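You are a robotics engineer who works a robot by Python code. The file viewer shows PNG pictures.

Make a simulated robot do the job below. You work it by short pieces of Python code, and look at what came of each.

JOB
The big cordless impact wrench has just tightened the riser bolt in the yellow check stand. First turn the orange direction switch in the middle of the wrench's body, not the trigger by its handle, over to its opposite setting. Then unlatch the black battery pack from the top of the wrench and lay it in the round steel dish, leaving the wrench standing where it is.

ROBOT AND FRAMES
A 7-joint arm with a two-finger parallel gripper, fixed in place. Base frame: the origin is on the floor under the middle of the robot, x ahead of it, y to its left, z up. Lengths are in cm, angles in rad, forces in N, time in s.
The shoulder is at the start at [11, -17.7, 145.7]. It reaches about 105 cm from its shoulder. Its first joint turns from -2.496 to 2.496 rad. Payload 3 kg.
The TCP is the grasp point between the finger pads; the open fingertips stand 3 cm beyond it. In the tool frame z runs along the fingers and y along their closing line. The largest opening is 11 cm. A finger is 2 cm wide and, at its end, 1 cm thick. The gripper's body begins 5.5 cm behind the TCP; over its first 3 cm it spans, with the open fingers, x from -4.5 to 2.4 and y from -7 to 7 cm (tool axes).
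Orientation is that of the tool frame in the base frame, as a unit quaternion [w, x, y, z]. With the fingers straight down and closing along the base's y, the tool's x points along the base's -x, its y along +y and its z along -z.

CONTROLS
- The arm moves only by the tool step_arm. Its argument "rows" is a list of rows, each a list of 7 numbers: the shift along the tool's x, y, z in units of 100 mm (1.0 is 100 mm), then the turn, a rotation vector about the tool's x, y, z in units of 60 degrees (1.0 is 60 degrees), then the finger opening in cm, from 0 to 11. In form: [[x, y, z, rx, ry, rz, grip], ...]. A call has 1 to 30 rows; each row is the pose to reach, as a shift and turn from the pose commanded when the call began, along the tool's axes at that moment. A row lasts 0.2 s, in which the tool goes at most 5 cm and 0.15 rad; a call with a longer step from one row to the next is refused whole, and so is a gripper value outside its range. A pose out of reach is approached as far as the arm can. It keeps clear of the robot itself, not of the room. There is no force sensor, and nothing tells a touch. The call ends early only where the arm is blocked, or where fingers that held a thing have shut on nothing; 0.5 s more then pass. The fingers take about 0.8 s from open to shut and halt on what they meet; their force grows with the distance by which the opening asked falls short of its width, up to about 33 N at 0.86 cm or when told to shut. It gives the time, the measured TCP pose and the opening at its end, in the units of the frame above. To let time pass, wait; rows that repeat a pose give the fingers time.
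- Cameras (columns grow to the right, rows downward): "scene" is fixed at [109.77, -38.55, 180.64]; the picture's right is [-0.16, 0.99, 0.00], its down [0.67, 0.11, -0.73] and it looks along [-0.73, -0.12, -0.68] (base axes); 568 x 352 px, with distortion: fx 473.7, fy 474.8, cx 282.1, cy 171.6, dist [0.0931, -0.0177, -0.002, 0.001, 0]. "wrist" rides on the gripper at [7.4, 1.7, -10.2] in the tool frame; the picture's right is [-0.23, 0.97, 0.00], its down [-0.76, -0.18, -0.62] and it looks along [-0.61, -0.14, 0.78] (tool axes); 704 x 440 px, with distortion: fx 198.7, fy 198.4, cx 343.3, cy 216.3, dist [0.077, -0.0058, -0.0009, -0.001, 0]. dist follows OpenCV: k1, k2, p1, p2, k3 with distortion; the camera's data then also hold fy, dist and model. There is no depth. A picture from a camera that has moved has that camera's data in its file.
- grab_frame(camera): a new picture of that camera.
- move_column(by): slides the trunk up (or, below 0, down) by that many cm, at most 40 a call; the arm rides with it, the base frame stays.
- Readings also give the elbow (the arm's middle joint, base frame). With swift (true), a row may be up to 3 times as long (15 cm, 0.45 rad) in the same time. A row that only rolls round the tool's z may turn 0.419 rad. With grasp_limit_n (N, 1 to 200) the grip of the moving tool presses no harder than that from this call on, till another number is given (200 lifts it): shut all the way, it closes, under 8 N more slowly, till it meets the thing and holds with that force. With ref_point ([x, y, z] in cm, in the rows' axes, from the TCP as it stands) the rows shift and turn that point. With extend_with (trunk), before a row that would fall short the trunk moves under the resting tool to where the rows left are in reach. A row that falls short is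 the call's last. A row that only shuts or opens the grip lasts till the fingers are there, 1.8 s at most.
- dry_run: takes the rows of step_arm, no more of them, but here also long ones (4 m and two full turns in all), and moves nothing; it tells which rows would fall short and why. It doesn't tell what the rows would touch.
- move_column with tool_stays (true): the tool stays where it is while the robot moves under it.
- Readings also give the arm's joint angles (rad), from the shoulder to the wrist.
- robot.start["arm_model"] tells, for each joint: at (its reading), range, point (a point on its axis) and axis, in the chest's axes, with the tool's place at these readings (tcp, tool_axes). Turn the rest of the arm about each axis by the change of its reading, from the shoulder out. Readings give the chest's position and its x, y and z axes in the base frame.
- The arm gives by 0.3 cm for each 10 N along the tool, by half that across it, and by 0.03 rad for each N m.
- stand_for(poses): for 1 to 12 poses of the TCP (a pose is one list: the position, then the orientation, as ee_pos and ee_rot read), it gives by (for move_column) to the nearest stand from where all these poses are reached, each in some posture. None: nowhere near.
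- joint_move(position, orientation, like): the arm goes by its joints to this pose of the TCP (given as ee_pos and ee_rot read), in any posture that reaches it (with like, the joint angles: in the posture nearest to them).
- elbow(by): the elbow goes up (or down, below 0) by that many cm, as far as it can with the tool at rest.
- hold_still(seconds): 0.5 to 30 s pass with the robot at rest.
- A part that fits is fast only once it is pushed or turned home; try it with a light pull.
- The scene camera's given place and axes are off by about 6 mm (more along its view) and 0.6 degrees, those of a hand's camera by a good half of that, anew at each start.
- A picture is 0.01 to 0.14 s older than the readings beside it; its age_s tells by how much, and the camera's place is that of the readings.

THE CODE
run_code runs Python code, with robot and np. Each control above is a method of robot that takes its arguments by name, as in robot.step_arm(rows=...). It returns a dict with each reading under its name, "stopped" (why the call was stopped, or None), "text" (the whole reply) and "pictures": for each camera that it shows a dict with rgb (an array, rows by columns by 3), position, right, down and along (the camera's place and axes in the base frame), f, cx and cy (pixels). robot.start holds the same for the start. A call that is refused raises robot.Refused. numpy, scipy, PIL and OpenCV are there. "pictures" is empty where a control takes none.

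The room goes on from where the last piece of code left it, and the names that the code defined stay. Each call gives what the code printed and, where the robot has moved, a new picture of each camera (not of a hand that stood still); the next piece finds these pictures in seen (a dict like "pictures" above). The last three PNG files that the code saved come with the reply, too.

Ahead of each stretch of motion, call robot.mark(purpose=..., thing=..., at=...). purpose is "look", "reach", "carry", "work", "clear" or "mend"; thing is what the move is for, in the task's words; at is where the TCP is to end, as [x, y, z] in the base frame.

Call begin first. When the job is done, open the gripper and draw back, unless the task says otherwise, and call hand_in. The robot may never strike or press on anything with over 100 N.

Request:
begin()

```text
The code runs in /workdir/runs/start0.
time_s: 0.0
ee_pos: [69.05, -18.13, 120.58]
ee_rot: [0.0, 0.0, 1.0, 0.001]
gripper_width: 11.01
joint angles: [1.03, 0.651, -0.63, 0.096, 0.412, -0.681, 0.403]
elbow: [49.1, -26.29, 141.1]
trunk travel left (down, up): [-76.4, 12.6]
chest position: [0.28, -0.25, 137.12]
chest axes: [[1.0, 0.0, -0.002], [0.0, 1.0, 0.0019], [0.002, -0.0019, 1.0]]
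at 0 s; pictures: scene, wrist
```

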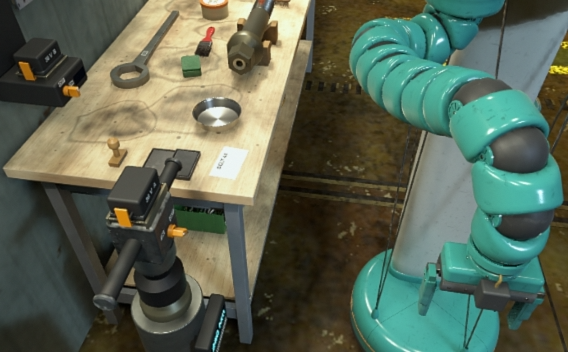

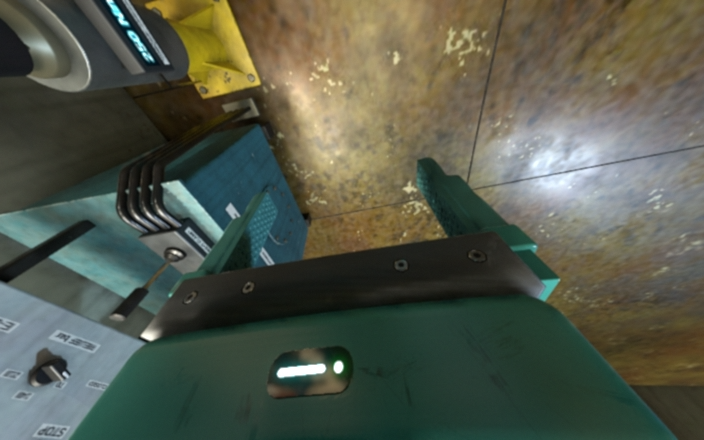

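```python
import cv2, json
from PIL import Image
s=robot.start
print({k:v for k,v in s.items() if k not in('pictures',)})
for k,p in s['pictures'].items():
    print(k,{a:b for a,b in p.items() if a!='rgb'})
sc=s['pictures']['scene']
def crop(p,box,sca,name):
    im=Image.fromarray(p['rgb'] if isinstance(p,dict) else p).crop(box)
    im=im.resize((im.width*sca,im.height*sca),Image.BICUBIC); im.save(name)
crop(sc,(0,0,568,352),3,'a.png')
crop(sc,(80,140,240,352),6,'b.png')
crop(sc,(0,20,120,130),8,'c.png')
```

```text
{'stopped': None, 'text': 'time_s: 0.0\nee_pos: [69.05, -18.13, 120.58]\nee_rot: [0.0, 0.0, 1.0, 0.001]\ngripper_width: 11.01\njoint angles: [1.03, 0.651, -0.63, 0.096, 0.412, -0.681, 0.403]\nelbow: [49.1, -26.29, 141.1]\ntrunk travel left (down, up): [-76.4, 12.6]\nchest position: [0.28, -0.25, 137.12]\nchest axes: [[1.0, 0.0, -0.002], [0.0, 1.0, 0.0019], [0.002, -0.0019, 1.0]]', 'time_s': 0.0, 'ee_pos': [69.05, -18.13, 120.58], 'ee_rot': [0.0, 0.0, 1.0, 0.001], 'gripper_width': 11.01, 'joint angles': [1.03, 0.651, -0.63, 0.096, 0.412, -0.681, 0.403], 'elbow': [49.1, -26.29, 141.1], 'trunk travel left (down, up)': [-76.4, 12.6], 'chest position': [0.28, -0.25, 137.12], 'chest axes': [[1.0, 0.0, -0.002], [0.0, 1.0, 0.0019], [0.002, -0.0019, 1.0]], 'arm_model': {'at': [1.02992, 0.65188, -0.63041, 0.09617, 0.41155, -0.68033, 0.40387], 'range': [[-2.46091, 2.46091], [-0.41888, 0.64577], [-0.62832, 0.62832], [-0.29671, 0.64577], [-2.86234, 2.86234], [-0.68068, 0.68068], [-3.00197, 3.00197]], 'point': [[10.7, -17.45, 8.57], [16.01, -26.25, -6.81], [24.91, -33.62, -2.35], [48.84, -26.05, 4.07], [54.17, -23.76, 7.04], [68.66, -17.59, 3.32], [68.68, -17.6, -2.68]], 'axis': [[0.002, -0.0019, -1.0], [-2.5717, -1.5448, -0.0023], [0.3903, -0.647, -1.8518], [0.7692, -3.6524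, 1.4382], [0.8182, 0.3515, 0.455], [1.1789, -2.7586, 0.0111], [0.0033, -0.0026, -1.0]], 'slides': [False, False, False, False, False, False, False], 'tcp': [68.72, -17.64, -16.18], 'tool_axes': [[-1.0, 0.0, -0.0033], [0.0, 1.0, -0.0026], [0.0033, -0.0026, -1.0]]}}
scene {'position': array([109.77, -38.55, 180.64]), 'right': array([-0.1629,  0.9866,  0.    ]), 'down': array([ 0.6691,  0.1105, -0.7349]), 'along': array([-0.7251, -0.1197, -0.6782]), 'f': 473.7, 'cx': 282.1, 'cy': 171.6, 'fy': 474.8, 'dist': array([ 0.0931, -0.0177, -0.002 ,  0.001 ,  0.    ]), 'model': 'radial', 'age_s': 0.02}
wrist {'position': array([ 61.93, -16.3 , 130.84]), 'right': array([0.2279, 0.9736, 0.0017]), 'down': array([ 0.762 , -0.1795,  0.6222]), 'along': array([ 0.6061, -0.1405, -0.7829]), 'f': 198.7, 'cx': 343.3, 'cy': 216.3, 'fy': 198.4, 'dist': array([ 0.077 , -0.0058, -0.0009, -0.001 ,  0.    ]), 'model': 'radial', 'age_s': 0.047}
at 0 s; pictures: a.png, b.png, c.png
```

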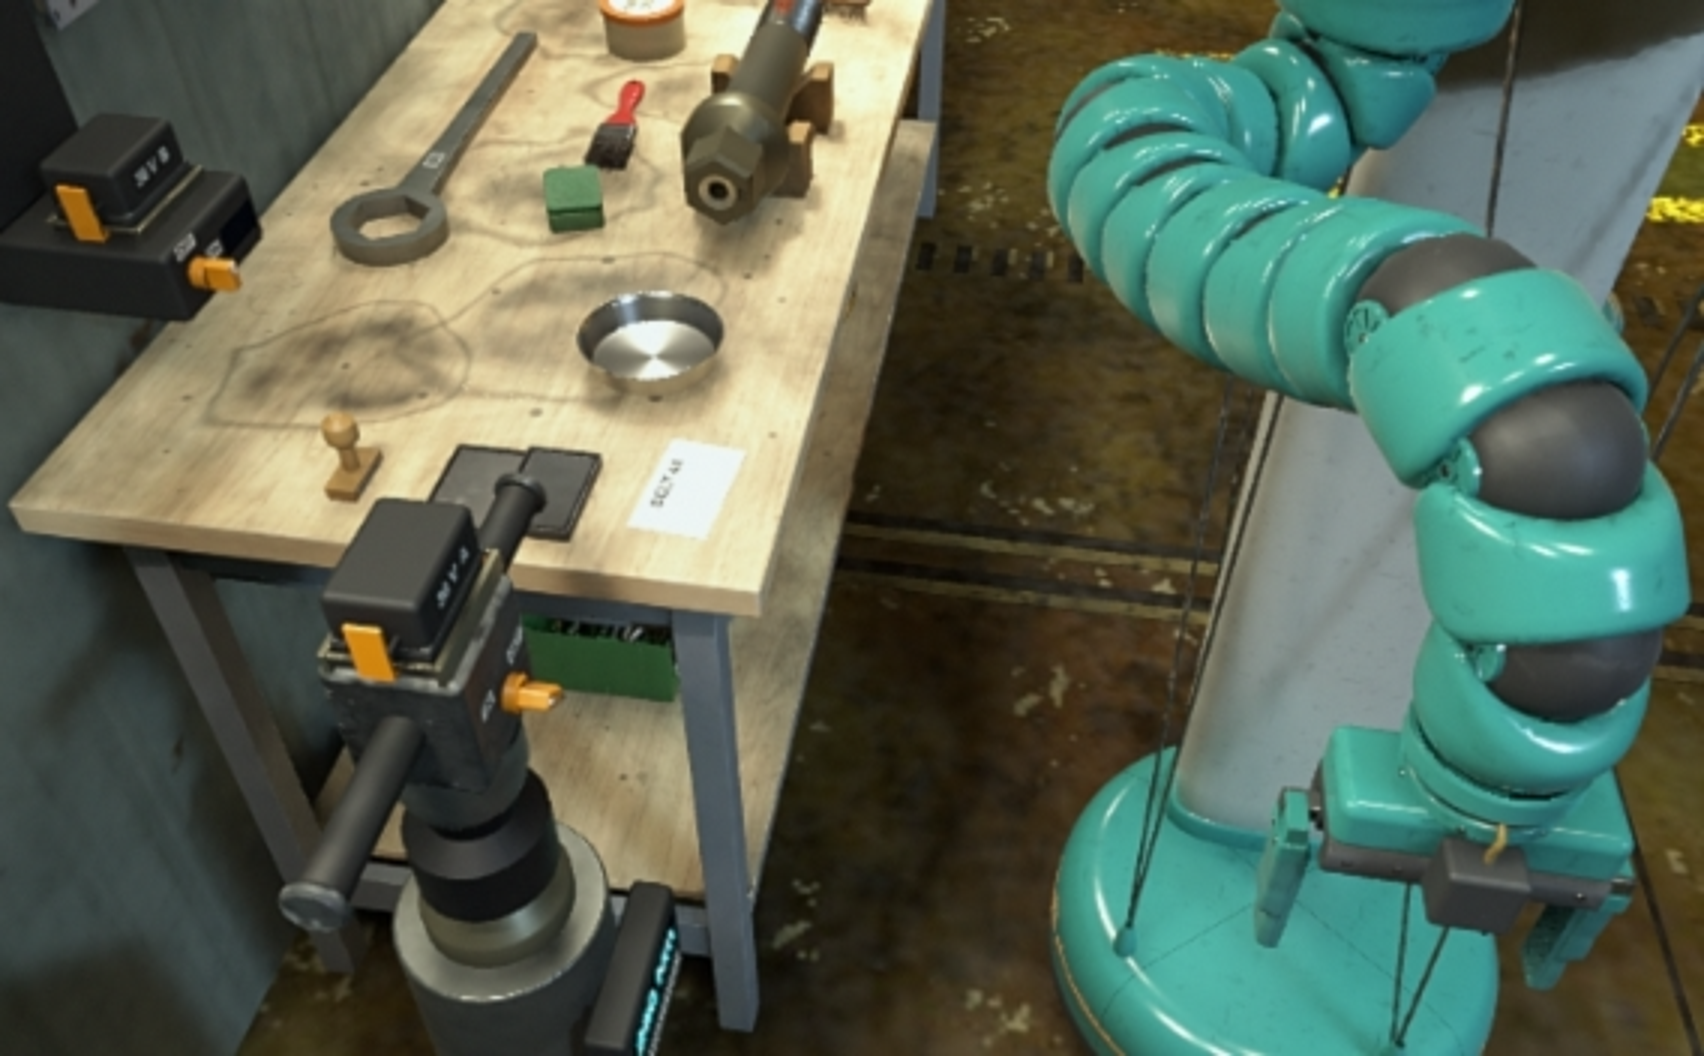

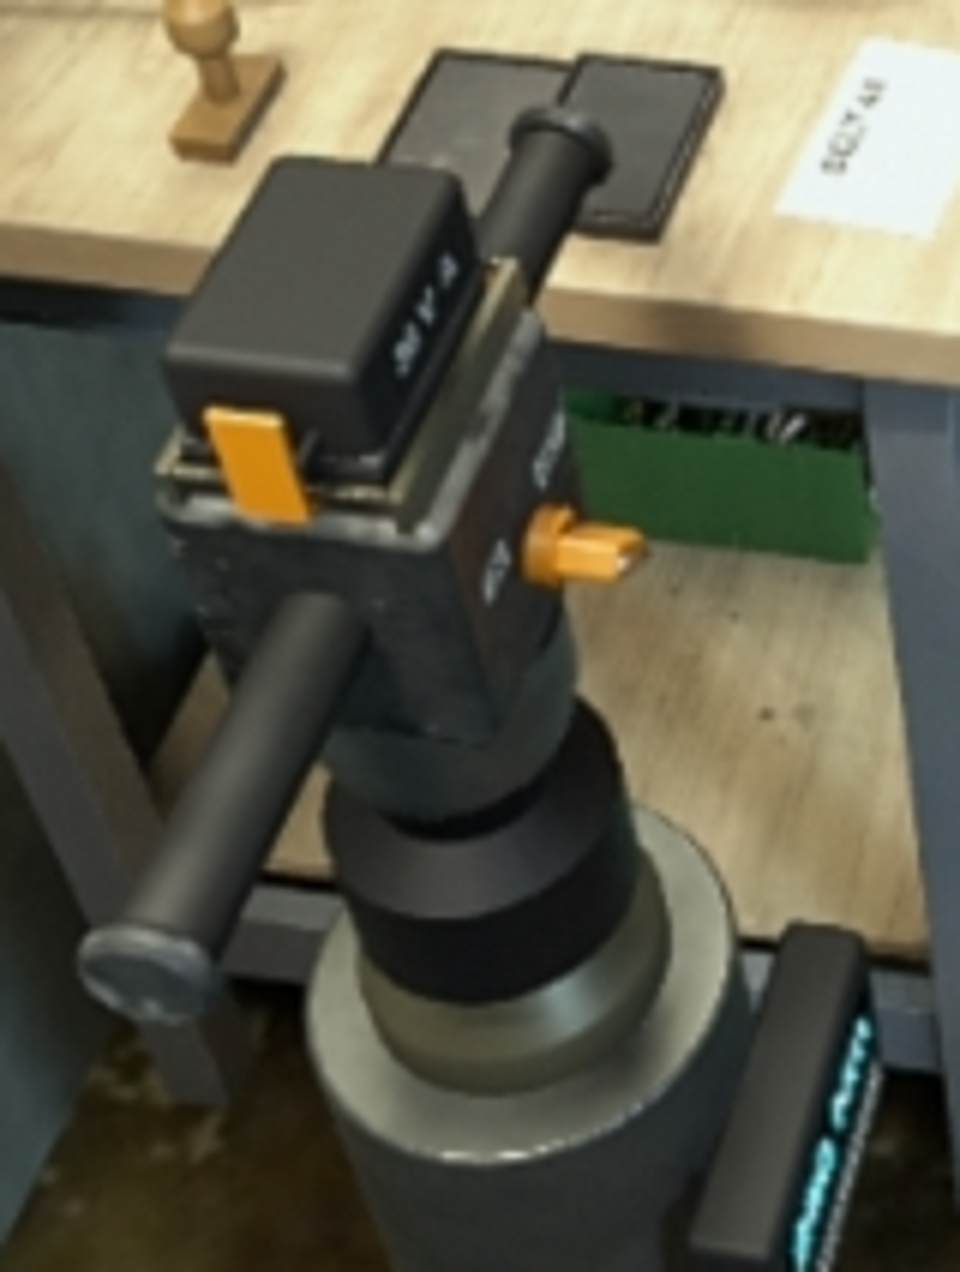

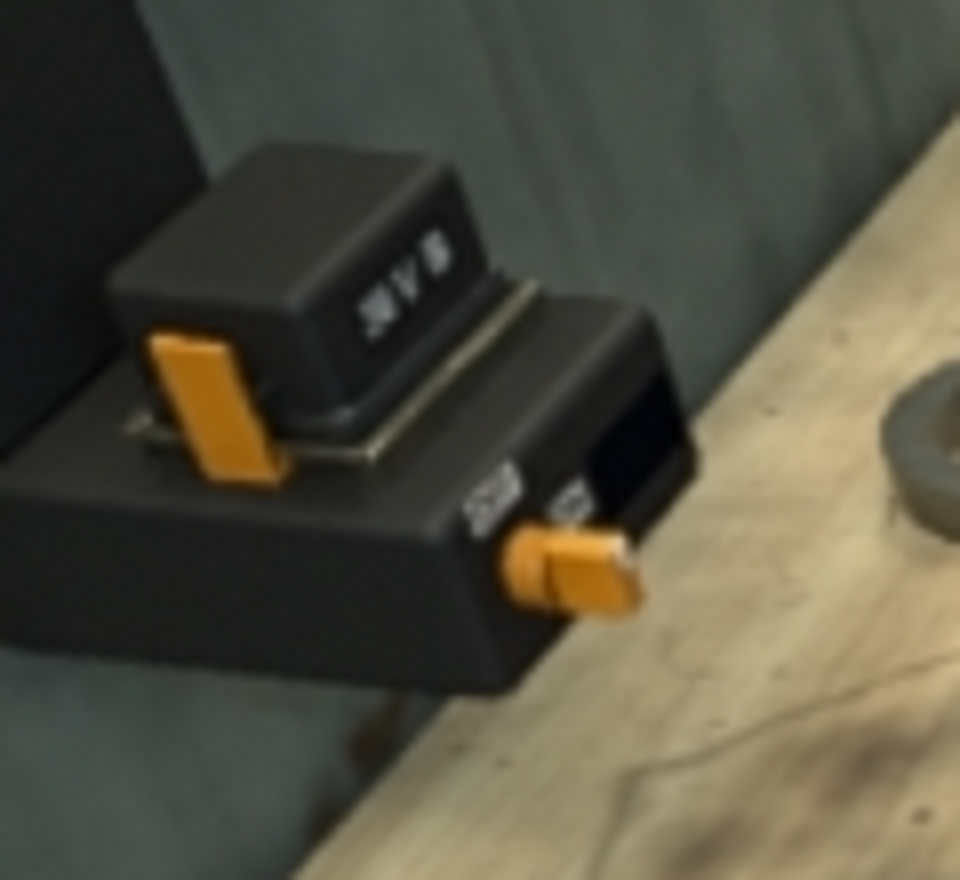

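```python
from scipy.spatial.transform import Rotation as R
def Kof(p): return np.array([[p['f'],0,p['cx']],[0,p.get('fy',p['f']),p['cy']],[0,0,1]])
def ray(p,u,v):
    x=cv2.undistortPointsIter(np.array([[[u,v]]],float),Kof(p),np.array(p['dist'],float),None,None,(cv2.TERM_CRITERIA_COUNT|cv2.TERM_CRITERIA_EPS,100,1e-9))[0,0]
    d=x[0]*np.array(p['right'])+x[1]*np.array(p['down'])+np.array(p['along'])
    return np.array(p['position'],float),d/np.linalg.norm(d)
def proj(p,P):
    P=np.atleast_2d(np.array(P,float))-np.array(p['position'])
    c=np.stack([P@p['right'],P@p['down'],P@p['along']],1)
    return cv2.projectPoints(c,np.zeros(3),np.zeros(3),Kof(p),np.array(p['dist'],float))[0][:,0]
def onpl(p,u,v,ax,val):
    o,d=ray(p,u,v); return o+d*(val-o[ax])/d[ax]
def tri(obs):
    A=np.zeros((3,3));b=np.zeros(3)
    rs=[ray(*o) for o in obs]
    for o,d in rs:
        M=np.eye(3)-np.outer(d,d);A+=M;b+=M@o
    P=np.linalg.solve(A,b)
    return P,[round(float(np.linalg.norm(np.cross(P-o,d))),2) for o,d in rs]
np.set_printoptions(precision=2,suppress=True)
w0=s['pictures']['wrist']
crop(w0,(0,0,300,140),5,'a.png')
for z in (110,115,120,125,130,135):
    print(z,'top',onpl(sc,133,184,2,z),'knob',onpl(sc,172,231,2,z))
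for z in (80,85,90,95,100,105): print(z,'ring',onpl(sc,167,303,2,z),onpl(w0,25,20,2,z),'dish',onpl(sc,217,112,2,z))
print(onpl(sc,246,342,2,0))
print(onpl(w0,203,98,2,0),onpl(w0,260,83,2,0))
```

```text
110 top [ 43.24 -81.59 110.  ] knob [ 54.33 -69.21 110.  ]
115 top [ 47.95 -78.54 115.  ] knob [ 58.26 -67.04 115.  ]
120 top [ 52.66 -75.5  120.  ] knob [ 62.18 -64.87 120.  ]
125 top [ 57.37 -72.45 125.  ] knob [ 66.11 -62.7  125.  ]
130 top [ 62.08 -69.4  130.  ] knob [ 70.03 -60.53 130.  ]
135 top [ 66.79 -66.36 135.  ] knob [ 73.95 -58.36 135.  ]
80 ring [ 52.28 -75.94  80.  ] [ 48.29 -67.62  80.  ] dish [-25.22 -84.67  80.  ]
85 ring [ 55.14 -74.08  85.  ] [ 49.63 -62.57  85.  ] dish [-18.51 -82.38  85.  ]
90 ring [ 57.99 -72.22  90.  ] [ 50.97 -57.53  90.  ] dish [-11.81 -80.09  90.  ]
95 ring [ 60.85 -70.36  95.  ] [ 52.31 -52.48  95.  ] dish [ -5.1  -77.79  95.  ]
100 ring [ 63.71 -68.51 100.  ] [ 53.65 -47.43 100.  ] dish [  1.6 -75.5 100. ]
105 ring [ 66.56 -66.65 105.  ] [ 55.   -42.38 105.  ] dish [  8.31 -73.21 105.  ]
[ 18.44 -68.35   0.  ]
[ 64.82 -95.73   0.  ] [ 64.68 -62.22   0.  ]
at 0 s; pictures: a.png
```

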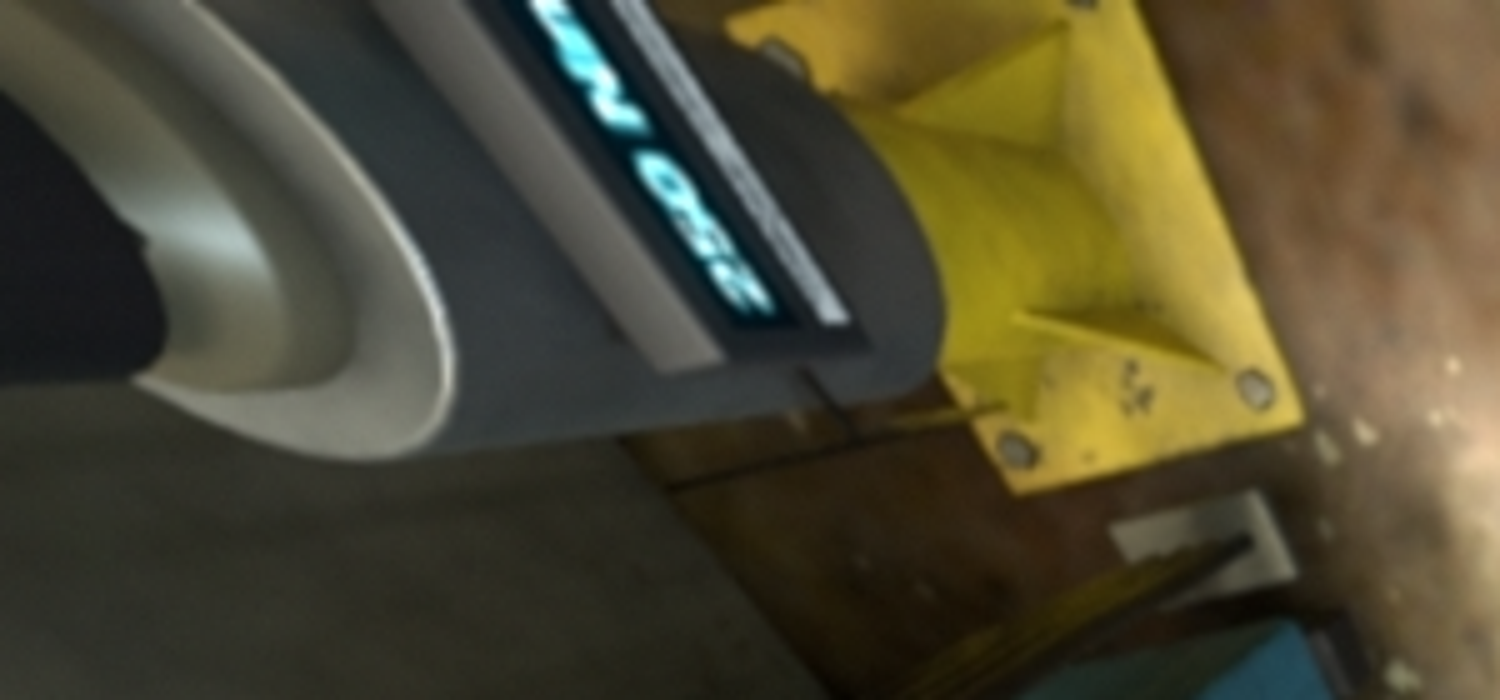

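```python
for uv in [(107.5,198),(139,202),(156,168.5),(125.5,166)]: print('bat',onpl(sc,*uv,2,116))
for uv in [(105,301),(174,163)]: print('handle',onpl(sc,*uv,2,104))
for uv in [(169,231),(174,231),(186,232)]: print('knob',onpl(sc,*uv,2,104))
for z in (70,75,80,85): print(z,onpl(sc,253,197,2,z),onpl(sc,3,168,2,z),onpl(sc,310,0,2,z))
def quat(Rm):
    q=R.from_matrix(Rm).as_quat(); return [float(q[3]),float(q[0]),float(q[1]),float(q[2])]
def rotm(q): return R.from_quat([q[1],q[2],q[3],q[0]]).as_matrix()
def frame(z,x):
    z=np.array(z,float);z/=np.linalg.norm(z);x=np.array(x,float);x-=z*(x@z);x/=np.linalg.norm(x)
    return np.stack([x,np.cross(z,x),z],1)
for name,P,Rm in [('knob up',[49,-69,104],frame([0,-1,0],[0,0,1])),('knob up45',[49,-69,104],frame([0,-1,0],[1,0,1])),('knob up-45',[49,-69,104],frame([0,-1,0],[-1,0,1])),
   ('pre',[49,-55,110],frame([0,-1,0],[0,0,1])),
   ('bat',[49,-78,115],frame([0,0,-1],[0,1,0])),('bat2',[49,-78,115],frame([0,0,-1],[0,-1,0])),('bat3',[49,-78,114],frame([0,-1,0],[0,0,1])),
   ('dish',[-25,-85,85],frame([0,0,-1],[0,1,0]))]:
    print(name,robot.stand_for(poses=[P+quat(Rm)])['text'])
```

```text
bat [ 53.23 -81.11 116.  ]
bat [ 53.28 -74.97 116.  ]
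bat [ 43.91 -75.17 116.  ]
bat [ 44.2  -81.43 116.  ]
handle [ 67.27 -78.21 104.  ]
handle [ 29.09 -78.41 104.  ]
knob [ 49.72 -72.43 104.  ]
knob [ 49.56 -71.4  104.  ]
knob [ 49.43 -68.86 104.  ]
70 [  5.02 -65.44  70.  ] [   5.23 -151.36   70.  ] [-148.83  -65.62   70.  ]
75 [  9.76 -64.23  75.  ] [   9.95 -146.26   75.  ] [-137.14  -64.4    75.  ]
80 [ 14.49 -63.01  80.  ] [  14.67 -141.16   80.  ] [-125.46  -63.18   80.  ]
85 [ 19.22 -61.79  85.  ] [  19.4  -136.06   85.  ] [-113.77  -61.95   85.  ]
knob up by: 0.0
knob up45 by: 0.0
knob up-45 by: 0.0
pre by: 0.0
bat by: None
bat2 by: None
bat3 by: 0.0
dish by: None
at 0 s; pictures: scene, wrist
```

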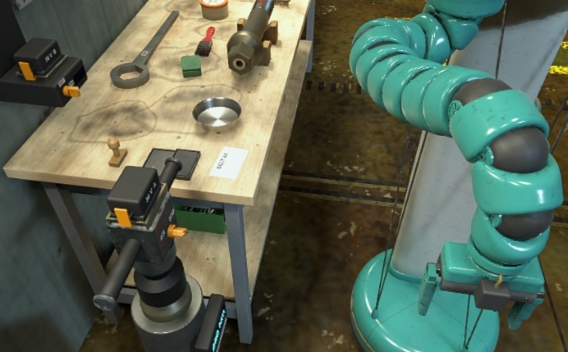

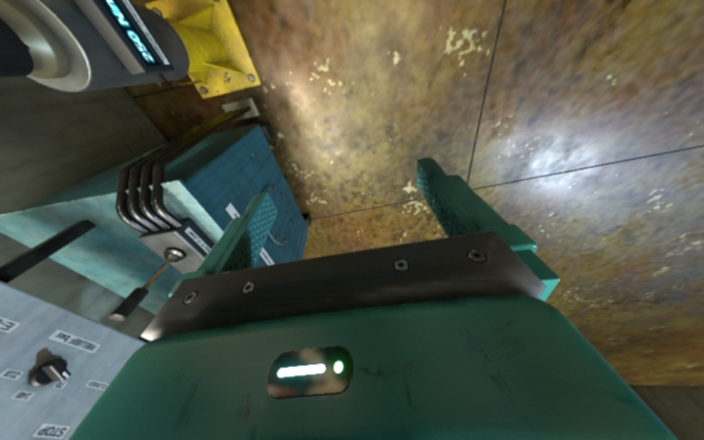

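```python
def tilt(pitch,yaw=0,roll=0):
    # tool z toward -y, pitched down; yaw about base z; tool x up; roll about tool z
    a=np.radians(pitch)
    Rm=frame([0,-np.cos(a),-np.sin(a)],[0,-np.sin(a),np.cos(a)])
    return R.from_euler('z',yaw,degrees=True).as_matrix()@Rm@R.from_euler('z',roll,degrees=True).as_matrix()
for pt in (0,15,30,45,60,75):
    print(pt,'bat',robot.stand_for(poses=[[49,-78,115]+quat(tilt(pt)),[49,-78,122]+quat(tilt(pt))])['text'],
      [ (yw,robot.stand_for(poses=[[-15,-81,91]+quat(tilt(pt,yw))])['text']) for yw in (0,-25,-50)])
```

```text
0 bat by: 0.0 [(0, 'by: -10.0'), (-25, 'by: -10.0'), (-50, 'by: -10.0')]
15 bat by: 0.0 [(0, 'by: -10.0'), (-25, 'by: -10.0'), (-50, 'by: -10.0')]
30 bat by: 0.0 [(0, 'by: -10.0'), (-25, 'by: 0.0'), (-50, 'by: -10.0')]
45 bat by: 0.0 [(0, 'by: 0.0'), (-25, 'by: 0.0'), (-50, 'by: -10.0')]
60 bat by: 0.0 [(0, 'by: -10.0'), (-25, 'by: -10.0'), (-50, 'by: -10.0')]
75 bat by: 0.0 [(0, 'by: -10.0'), (-25, 'by: -10.0'), (-50, 'by: -10.0')]
at 0 s; pictures: scene, wrist
```

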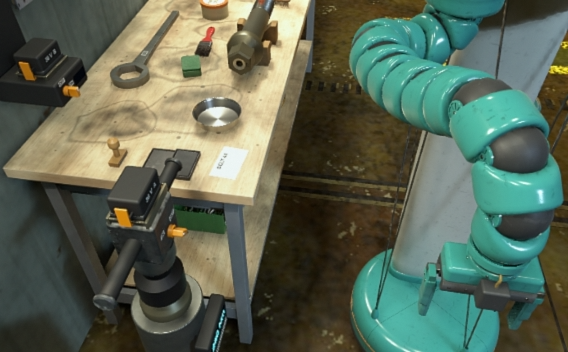

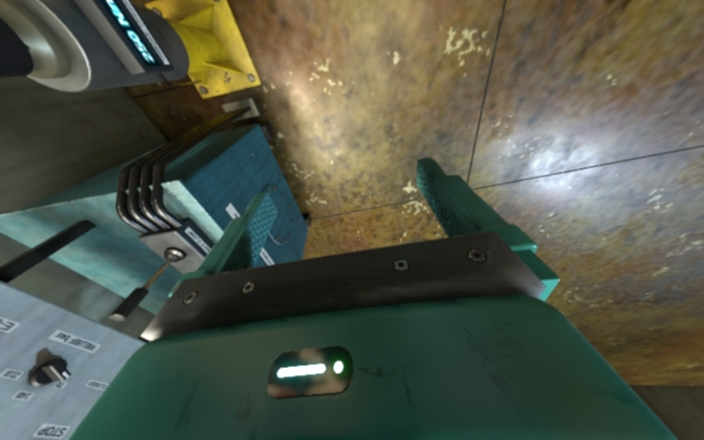

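```python
am=s['arm_model']
Q0=np.array(am['at']);RG=np.array(am['range']);PT=np.array(am['point']);AX=np.array(am['axis'])
TA=np.array(am['tool_axes']).T
def fk(q,chest=None):
    chest=np.array(s['chest position']) if chest is None else np.array(chest)
    Rm=np.eye(3);t=np.zeros(3);pts=[]
    for i in range(7):
        pts.append(Rm@PT[i]+t+chest)
        Ri=R.from_rotvec(AX[i]*(q[i]-Q0[i])).as_matrix()
        t=Rm@(PT[i]-Ri@PT[i])+t;Rm=Rm@Ri
    return Rm@np.array(am['tcp'])+t+chest,Rm@TA,np.array(pts)
cur={'p':np.array(s['ee_pos']),'R':rotm(s['ee_rot']),'g':11.0}
def mkrows(poses):
    out=[]
    for P,Rm,g in poses:
        d=cur['R'].T@(np.array(P)-cur['p'])/10
        rv=R.from_matrix(cur['R'].T@Rm).as_rotvec()/np.radians(60)
        out.append([*map(float,d),*map(float,rv),float(g)])
    return out
def interp(P0,R0,g0,P1,R1,g1,n,ease=True):
    rv=R.from_matrix(R0.T@R1).as_rotvec();o=[]
    ts=np.arange(1,n+1)/n
    if ease and n>=4:
        v=np.minimum(1,np.minimum(np.arange(1,n+1),np.arange(n,0,-1))/2.5);ts=np.cumsum(v)/v.sum()
    for t in ts:
        o.append((np.array(P0)+(np.array(P1)-P0)*t,R0@R.from_rotvec(rv*t).as_matrix(),g0+(g1-g0)*t))
    return o
for uv in [(163,235),(171.5,216),(169,231)]: print('label',onpl(sc,*uv,1,-72.4))
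for uv in [(184,234),(187.5,231),(182,236),(186,229)]: print('tip',onpl(sc,*uv,1,-68.9))
for roll in (180,135,-135,0):
  for pt in (0,15):
    Rm=tilt(pt,0,roll)
    ang=np.linalg.norm(R.from_matrix(cur['R'].T@Rm).as_rotvec())
    ps=interp(cur['p'],cur['R'],11,[49,-57,106],Rm,6,24)+interp([49,-57,106],Rm,6,[49,-68,104],tilt(0,0,roll),6,3)
    print(roll,pt,ang,robot.dry_run(rows=mkrows(ps))['text'])
crop(sc,(150,205,200,250),20,'a.png')
crop(sc,(100,160,175,240),14,'b.png')
```

```text
label [ 52.44 -72.4  105.95]
label [ 47.32 -72.4  106.01]
label [ 49.77 -72.4  104.06]
tip [ 50.39 -68.9  104.5 ]
tip [ 48.58 -68.9  103.32]
tip [ 51.42 -68.9  105.09]
tip [ 49.06 -68.9  104.53]
180 0 2.095550187190083 would fall short: row 1, 2, 3, 4, 5, 6, 7, 8, 9, 10, 11, 12, 13, 14, 15, 16, 17, 18, 19, 20, 21, 22, 23, 24, 25, 26, 27 (row 1: joint 2, 3, 6 at its end (1 is at the shoulder); short by 0.6 cm and 0.035 rad; another posture of the arm reaches the last pose; with extend_with the robot looks for a place from which the rows are in reach)
180 15 1.9514814813729533 would fall short: row 1, 2, 3, 4, 5, 6, 7, 8, 9, 10, 11, 12, 13, 14, 15, 16, 17, 18, 19, 20, 21, 22, 23, 24, 25, 26, 27 (row 1: joint 2, 3, 6 at its end (1 is at the shoulder); short by 0.6 cm and 0.017 rad; another posture of the arm reaches the last pose; with extend_with the robot looks for a place from which the rows are in reach)
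135 0 1.7194974495063329 would fall short: row 1, 2, 3, 4, 5, 6, 7, 8, 9, 10, 11, 12, 13, 14, 15, 16, 17, 18, 19, 20, 21, 22, 23, 24, 25, 26, 27 (row 1: joint 2, 3, 6 at its end (1 is at the shoulder); short by 0.6 cm and 0.017 rad; another posture of the arm reaches the last pose; with extend_with the robot looks for a place from which the rows are in reach)
135 15 1.4979119299222097 would fall short: row 1, 2, 3, 4, 5, 6, 7, 8, 9, 10, 11, 12, 13, 14, 15, 16, 17, 18, 19, 20, 21, 22, 23, 24, 25, 26, 27 (row 1: joint 2, 3, 6 at its end (1 is at the shoulder); short by 0.6 cm and 0.017 rad; another posture of the arm reaches the last pose; with extend_with the robot looks for a place from which the rows are in reach)
-135 0 2.5941266738271342 would fall short: row 1, 2, 3, 4, 5, 6, 7, 8, 9, 10, 11, 12, 13, 14, 15, 16, 17, 18, 19, 20, 21, 22, 23, 24, 25, 26, 27 (row 1: joint 2, 3, 6 at its end (1 is at the shoulder); short by 0.6 cm and 0.035 rad; another posture of the arm reaches the last pose; with extend_with the robot looks for a place from which the rows are in reach)
-135 15 2.5251378259571307 would fall short: row 1, 2, 3, 4, 5, 6, 7, 8, 9, 10, 11, 12, 13, 14, 15, 16, 17, 18, 19, 20, 21, 22, 23, 24, 25, 26, 27 (row 1: joint 2, 3, 6 at its end (1 is at the shoulder); short by 0.6 cm and 0.035 rad; another posture of the arm reaches the last pose; with extend_with the robot looks for a place from which the rows are in reach)
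0 0 2.095550187190083 would fall short: row 2, 3, 4, 5, 6, 7, 8, 9, 10, 11, 12, 13, 14, 15, 16, 17, 18, 19, 20, 21, 22, 23, 24, 25, 26, 27 (row 2: joint 2, 3, 6 at its end (1 is at the shoulder); short by 1.2 cm and 0.052 rad; another posture of the arm reaches the last pose; with extend_with the robot looks for a place from which the rows are in reach)
0 15 1.951481481372953 would fall short: row 2, 3, 4, 5, 6, 7, 8, 9, 10, 11, 12, 13, 14, 15, 16, 17, 18, 19, 20, 21, 22, 23, 24, 25, 26, 27 (row 2: joint 2, 3, 6 at its end (1 is at the shoulder); short by 0.7 cm and 0.035 rad; another posture of the arm reaches the last pose; with extend_with the robot looks for a place from which the rows are in reach)
at 0 s; pictures: scene, wrist, a.png, b.png
```

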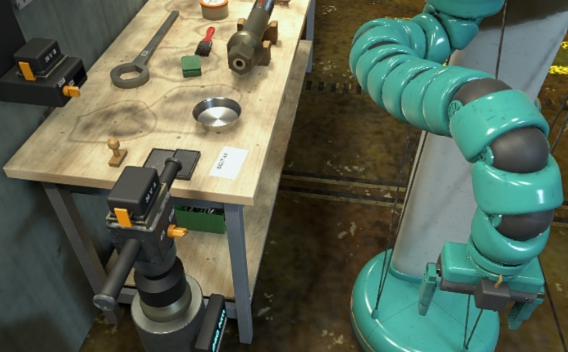

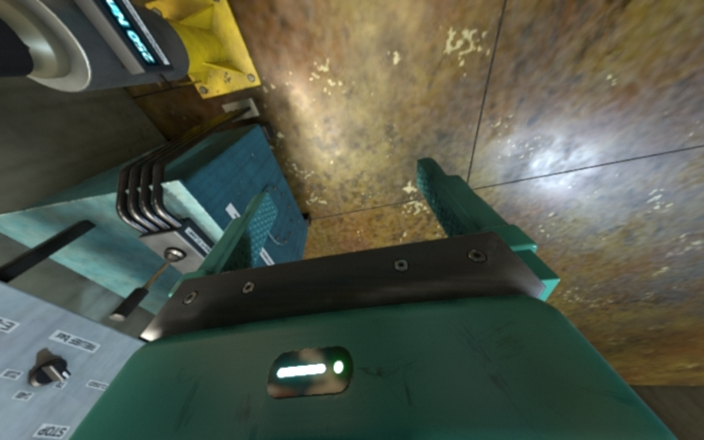

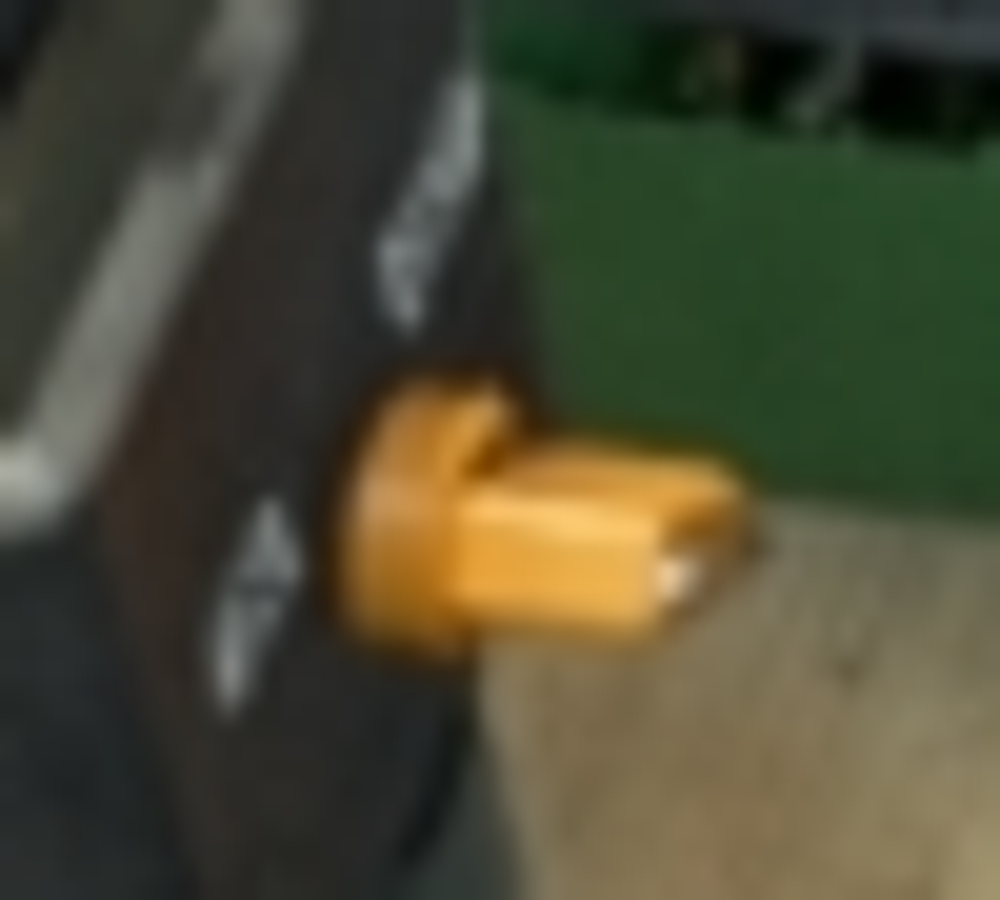

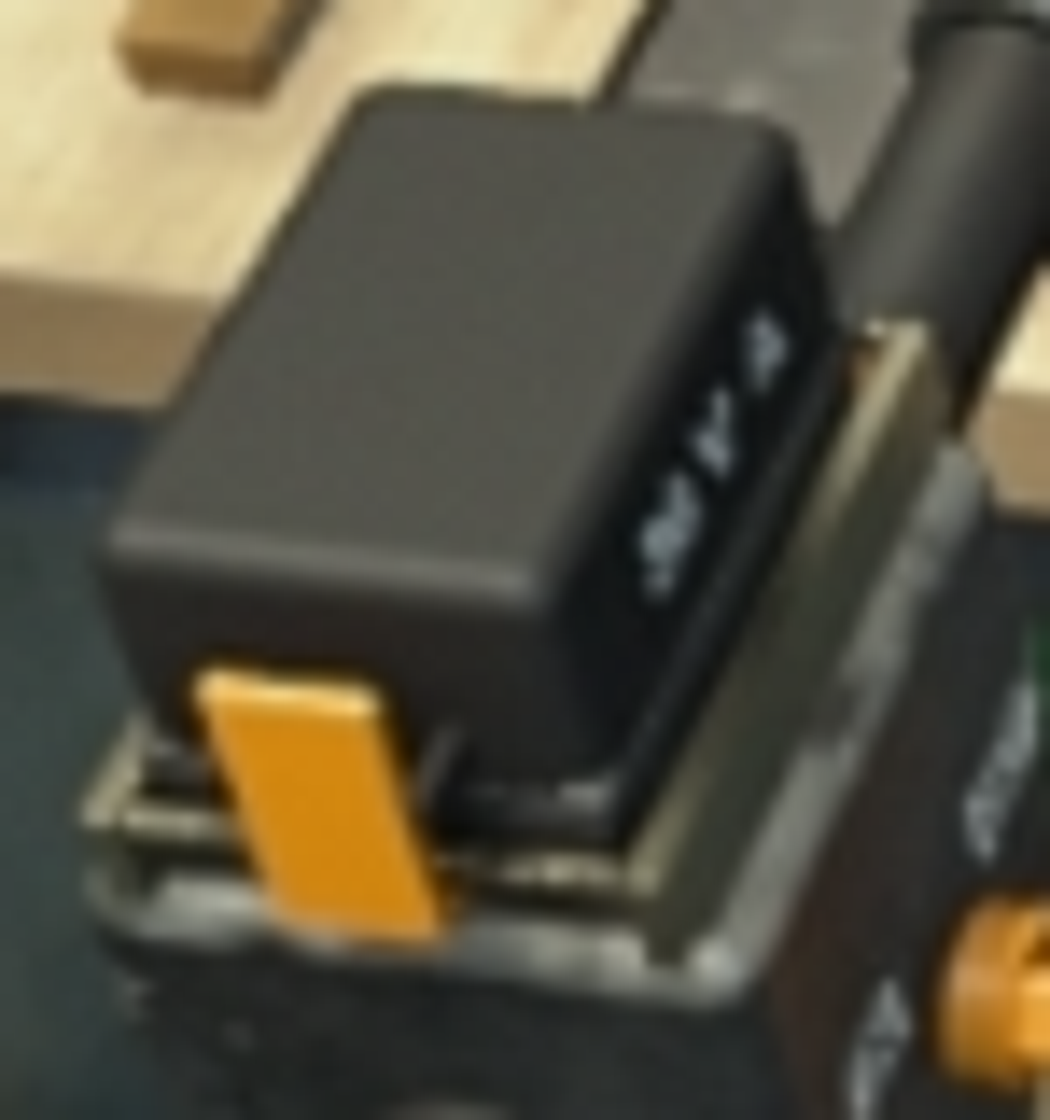

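```python
from scipy.optimize import least_squares
MID=RG.mean(1);HW=(RG[:,1]-RG[:,0])/2
def ik(P,Rm,q0,dz=0,w=0.3,qref=None,wref=0):
    ch=np.array(s['chest position'])+[0,0,dz]
    def f(q):
        p,r,_=fk(q,ch)
        e=[(p-P),R.from_matrix(Rm.T@r).as_rotvec()*50,w*((q-MID)/HW)**3]
        if qref is not None: e.append(wref*(q-qref)*np.linalg.norm(AX,axis=1))
        return np.concatenate(e)
    r=least_squares(f,np.clip(q0,RG[:,0]+1e-3,RG[:,1]-1e-3),bounds=(RG[:,0],RG[:,1]))
    return r.x,np.linalg.norm(r.fun[:6])
rng=np.random.default_rng(0)
def allik(P,Rm,dz=0,n=25):
    sol=[]
    for i in range(n):
        q,e=ik(np.array(P,float),Rm,Q0 if i==0 else rng.uniform(RG[:,0],RG[:,1]),dz)
        if e<0.2 and not any(np.abs(q-x).max()<0.15 for x in sol): sol.append(q)
    return sol
for dz in (0,-15,-30):
  for nm,P,Rm in [('pre',[49,-57,106],tilt(0,0,45)),('knob',[49,-68,104],tilt(0,0,45)),('bat45',[49,-78,115],tilt(45)),('bat0',[49,-78,115],tilt(0))]:
    for q in allik(P,Rm,dz,14): print(dz,nm,q,np.abs((q-MID)/HW).max().round(2),fk(q)[2][3]+[0,0,dz])
```

```text
0 pre [ 1.3   0.39 -0.4  -0.26  0.97  0.55 -2.72] 0.92 [ 42.74 -49.67 122.65]
0 pre [ 1.07  0.04 -0.24  0.43  1.57  0.17  1.81] 0.6 [ 33.48 -25.93  96.49]
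0 pre [-0.56  0.22  0.5  -0.1  -1.34 -0.29  0.22] 0.79 [ 45.   -17.25 112.25]
0 pre [ 0.57  0.12 -0.24  0.46 -1.68 -0.33 -1.5 ] 0.6 [ 41.32 -18.47  99.35]
0 pre [ 0.08  0.44  0.47 -0.24  0.64  0.36 -2.46] 0.87 [ 46.67 -37.55 127.42]
0 knob [ 1.47  0.36 -0.61 -0.3  -1.98 -0.64  0.44] 1.0 [ 41.76 -45.2  124.03]
0 knob [ 1.22  0.1  -0.2   0.35  1.51  0.15  1.99] 0.66 [ 32.55 -36.03  97.77]
0 knob [ 0.34  0.42  0.38 -0.16  0.66  0.29 -2.58] 0.86 [ 44.35 -44.19 124.6 ]
0 knob [ 2.04 -0.14 -0.59 -0.02  2.59 -0.46 -0.47] 0.94 [ 33.41 -34.48 109.11]
0 knob [ 1.78  0.24 -0.53 -0.05  0.52  0.4   2.89] 0.96 [ 30.64 -51.69 114.83]
0 knob [-0.13  0.21  0.4   0.01 -1.38 -0.28 -0.03] 0.64 [ 43.67 -28.22 109.04]
0 bat45 [ 0.54  0.59  0.24 -0.08 -0.66 -0.27 -2.28] 0.89 [ 44.34 -46.75 140.56]
0 bat45 [ 1.31  0.34 -0.47  0.36 -1.1  -0.59 -2.88] 0.96 [ 43.76 -45.47 119.48]
0 bat45 [ 1.5   0.32 -0.37  0.17  2.25  0.38  0.71] 0.79 [ 34.94 -53.75 116.21]
0 bat45 [ 0.49  0.57  0.46 -0.2   1.91  0.07  1.27] 0.85 [ 35.67 -49.66 137.48]
0 bat0 [ 1.44  0.49 -0.56 -0.29 -1.89 -0.51 -0.38] 0.98 [ 42.13 -47.22 132.04]
0 bat0 [ 0.15  0.32  0.39  0.06 -1.39 -0.23 -1.26] 0.62 [ 45.46 -37.25 116.11]
0 bat0 [ 1.37  0.21 -0.26  0.29  1.68  0.16  0.97] 0.59 [ 34.1  -46.66 104.85]
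0 bat0 [ 1.16  0.23 -0.42  0.33 -1.68 -0.26 -2.35] 0.78 [ 44.7  -37.8  110.73]
0 bat0 [ 1.66  0.45 -0.46 -0.1   0.99  0.34  2.21] 0.74 [ 31.67 -57.56 127.79]
-15 pre [-2.46 -0.42  0.27 -0.14  1.46 -0.46 -1.07] 1.0 [ 33.03 -23.47 101.37]
-15 pre [ 1.02  0.13 -0.33  0.47  1.87  0.24  1.17] 0.65 [ 41.39 -29.96  87.28]
-15 pre [ 0.1   0.62  0.56 -0.3   0.39  0.39 -2.78] 1.0 [ 40.12 -40.04 125.46]
-15 knob [ 1.41  0.57 -0.43 -0.28  1.13  0.4  -2.8 ] 0.96 [ 39.9  -51.46 123.31]
-15 knob [ 0.42  0.2   0.19  0.51 -0.85 -0.5  -1.8 ] 0.74 [ 39.39 -36.99  88.49]
-15 knob [-0.3   0.33  0.57 -0.04 -1.52 -0.22 -0.15] 0.91 [ 46.27 -27.2  106.  ]
-15 knob [ 0.34  0.58  0.45 -0.23  0.43  0.3  -2.77] 0.92 [ 40.51 -45.27 123.54]
-15 knob [ 1.23  0.16 -0.32  0.39  1.84  0.19  1.38] 0.64 [ 38.37 -38.35  88.22]
-15 bat45 [ 1.79  0.64 -0.63  0.12 -0.35 -0.58 -2.19] 1.0 [ 32.48 -50.76 125.55]
-15 bat45 [ 1.45  0.46 -0.33  0.13  2.51  0.45  0.69] 0.88 [ 35.81 -57.26 113.2 ]
-15 bat45 [ 0.34  0.57  0.38  0.17 -0.39 -0.53 -2.87] 0.96 [ 43.87 -44.07 123.01]
-15 bat45 [ 1.42  0.47 -0.51  0.31 -0.98 -0.68 -2.79] 1.0 [ 41.62 -49.35 115.01]
-15 bat0 [ 1.4   0.65 -0.6  -0.3  -1.61 -0.39 -0.48] 1.0 [ 43.07 -41.46 126.51]
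-15 bat0 [ 0.07  0.47  0.46  0.02 -1.49 -0.19 -1.53] 0.73 [ 47.46 -36.99 115.05]
-15 bat0 [ 1.38  0.3  -0.32  0.29  1.93  0.24  0.62] 0.67 [ 37.25 -51.28  98.41]
-15 bat0 [ 1.17  0.33 -0.47  0.41 -1.36 -0.35 -2.99] 1.0 [ 47.28 -40.17 103.76]
-15 bat0 [ 0.33  0.32  0.43  0.38 -0.45 -0.45 -2.53] 0.84 [ 39.87 -43.95 101.95]
-30 pre [ 1.02  0.31 -0.36  0.47  1.93  0.37  0.82] 0.67 [ 48.17 -38.54  84.47]
-30 pre [ 0.27  0.35  0.11  0.59 -1.14 -0.59 -2.56] 0.87 [ 53.19 -31.26  85.78]
-30 knob [ 1.22  0.3  -0.35  0.39  1.99  0.31  1.08] 0.7 [ 42.78 -45.68  83.54]
-30 knob [-0.34  0.52  0.63 -0.01 -1.6  -0.22 -0.75] 1.0 [ 46.04 -27.23 104.11]
-30 bat45 [ 0.73  0.65  0.09  0.17 -0.54 -0.63 -2.86] 1.0 [ 43.03 -47.06 117.15]
-30 bat45 [0.97 0.6  0.04 0.03 2.74 0.42 0.51] 0.96 [ 38.59 -54.15 112.79]
-30 bat0 [ 1.39  0.45 -0.31  0.24  2.11  0.32  0.58] 0.74 [ 37.24 -56.48  97.03]
-30 bat0 [ 0.29  0.48  0.4   0.32 -0.5  -0.43 -2.89] 0.96 [ 45.18 -43.14 100.35]
-30 bat0 [ 0.14  0.63  0.39  0.03 -1.33 -0.22 -2.16] 0.96 [ 46.09 -37.22 113.06]
at 0 s; pictures: none, as the robot has not moved
```

```python
Ppre=np.array([49.5,-56,108]);Rpre=tilt(0,0,-45)
qp,e=ik(Ppre,Rpre,np.array([1.07,0.04,-0.24,0.43,1.57,0.17,0.3]));print(qp,e)
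for t in np.linspace(0,1,11):
    p,r,pts=fk(Q0+(qp-Q0)*t);print(round(t,1),p,r[:,2],pts[3],pts[5])
def wcam(P,Rm):
    c=dict(w0);R0=rotm(s['ee_rot']);
    c['position']=np.array(P)+Rm@np.array([7.4,1.7,-10.2])
    for k in('right','down','along'): c[k]=Rm@R0.T@w0[k]
    return c
print(R0 if 0 else '',rotm(s['ee_rot']).T@(w0['position']-s['ee_pos']))
print(proj(wcam(Ppre,Rpre),[[49.6,-69,104],[54.5,-78,115],[44,-75,116],[53,-75,116],[-18,-82,85],[19,-62,85]]))
```

```text
[ 1.05  0.04 -0.27  0.44  1.58  0.17  0.16] 0.0005234906758982018
0.0 [ 69.   -17.89 120.94] [ 0. -0. -1.] [ 49.12 -26.3  141.19] [ 68.94 -17.84 140.44]
0.1 [ 74.7  -13.61 122.98] [ 0.25  0.37 -0.9 ] [ 50.31 -29.63 138.3 ] [ 69.89 -20.85 140.44]
0.2 [ 79.72 -12.21 127.6 ] [ 0.48  0.63 -0.61] [ 51.07 -32.51 134.53] [ 70.46 -24.51 139.56]
0.3 [ 83.57 -14.8  132.98] [ 0.67  0.7  -0.24] [ 51.31 -34.76 130.  ] [ 70.49 -28.51 137.61]
0.4 [ 85.62 -21.25 137.13] [0.81 0.57 0.13] [ 50.93 -36.2  124.92] [ 69.84 -32.42 134.57]
0.5 [ 85.3  -30.32 138.52] [0.87 0.28 0.41] [ 49.87 -36.73 119.53] [ 68.38 -35.83 130.57]
0.6 [ 82.31 -40.14 136.49] [ 0.83 -0.09  0.55] [ 48.12 -36.25 114.08] [ 66.05 -38.39 125.86]
0.7 [ 76.67 -48.78 131.33] [ 0.71 -0.46  0.54] [ 45.68 -34.78 108.86] [ 62.88 -39.82 120.84]
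0.8 [ 68.81 -54.73 124.01] [ 0.51 -0.76  0.41] [ 42.58 -32.33 104.15] [ 58.96 -39.97 115.92]
0.9 [ 59.47 -57.17 115.81] [ 0.26 -0.94  0.22] [ 38.91 -29.01 100.21] [ 54.43 -38.83 111.51]
1.0 [ 49.5 -56.  108. ] [-0. -1.  0.] [ 34.77 -24.98  97.26] [ 49.5 -36.5 108. ]
 [  7.12   1.85 -10.26]
[[326.03 169.28]
 [338.75  39.07]
 [416.36  91.16]
 [355.27  37.02]
 [482.34 297.73]
 [414.94 339.24]]
at 0 s; pictures: none, as the robot has not moved
```

```python
def dev(qa,qb):
    ps=np.array([fk(qa+(qb-qa)*t)[0] for t in np.linspace(0,1,21)])
    d=ps[-1]-ps[0];d/=np.linalg.norm(d)
    return np.linalg.norm(np.cross(ps-ps[0],d),axis=1).max(),np.linalg.norm(np.diff(ps,axis=0),axis=1).sum(),ps[:,1].min(),ps[:,2].min()
for roll in (-45,135):
  for pt in (0,20):
    res=[]
    for i in range(40):
        qr=rng.uniform(RG[:,0],RG[:,1])*0.5+Q0*0.5
        q,e=ik(Ppre,tilt(pt,0,roll),qr,0,w=0.1,qref=qr,wref=0.1)
        if e<0.2: res.append((dev(Q0,q),q))
    res.sort(key=lambda x:x[0][1])
    for d,q in res[:5]: print(roll,pt,np.array(d),q)
```

```text
-45 0 [ 17.62  66.82 -56.    96.73] [-0.53  0.29  0.5  -0.2  -1.76 -0.31 -0.97]
-45 0 [ 18.45  68.58 -56.    95.69] [-0.54  0.28  0.5  -0.19 -1.71 -0.31 -1.01]
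-45 0 [ 20.06  69.36 -56.12 107.2 ] [ 1.47  0.37 -0.52 -0.23  0.98  0.56  1.81]
-45 0 [ 19.69  71.16 -56.    94.22] [-0.55  0.27  0.5  -0.17 -1.64 -0.3  -1.08]
-45 0 [ 24.94  74.77 -58.36 107.23] [ 0.84  0.08 -0.5   0.37 -2.35 -0.27 -2.64]
-45 20 [ 16.11  63.89 -56.   107.34] [ 1.58  0.46 -0.63 -0.26  1.37  0.42  1.84]
-45 20 [ 16.11  63.89 -56.   107.34] [ 1.58  0.46 -0.63 -0.26  1.37  0.42  1.84]
-45 20 [ 16.12  63.89 -56.   107.34] [ 1.58  0.46 -0.63 -0.26  1.37  0.42  1.84]
-45 20 [ 20.18  70.26 -56.    98.43] [-0.56  0.36  0.59 -0.14 -1.37 -0.2  -1.65]
-45 20 [ 20.94  72.16 -56.    97.37] [-0.57  0.35  0.6  -0.13 -1.25 -0.2  -1.78]
135 0 [ 10.62  61.78 -56.58 108.  ] [ 2.38 -0.19 -0.42 -0.25  2.2  -0.64  0.6 ]
135 0 [ 20.13  69.5  -56.07 106.72] [ 1.38  0.4  -0.47 -0.25  1.03  0.56 -1.21]
135 0 [ 17.88  76.84 -56.94 108.  ] [ 1.92 -0.4  -0.63  0.2   1.79 -0.43  1.66]
135 0 [ 17.88  76.84 -56.94 108.  ] [ 1.92 -0.4  -0.63  0.2   1.79 -0.43  1.66]
135 0 [ 26.23  78.05 -57.62 107.39] [ 0.72  0.11 -0.41  0.43 -2.01 -0.28  0.19]
135 20 [ 21.9   74.76 -56.    95.96] [-0.59  0.34  0.61 -0.1  -1.1  -0.21  1.19]
135 20 [ 25.61  76.11 -57.14 107.65] [ 0.17  0.54  0.48 -0.3   0.56  0.29 -1.05]
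135 20 [ 25.61  76.11 -57.14 107.65] [ 0.17  0.54  0.48 -0.3   0.56  0.29 -1.05]
135 20 [ 26.18  77.26 -57.12 107.78] [ 0.1   0.54  0.53 -0.28  0.56  0.27 -1.09]
135 20 [ 23.02  77.5  -56.    94.44] [-0.61  0.33  0.63 -0.08 -0.94 -0.22  1.04]
at 0 s; pictures: none, as the robot has not moved
```

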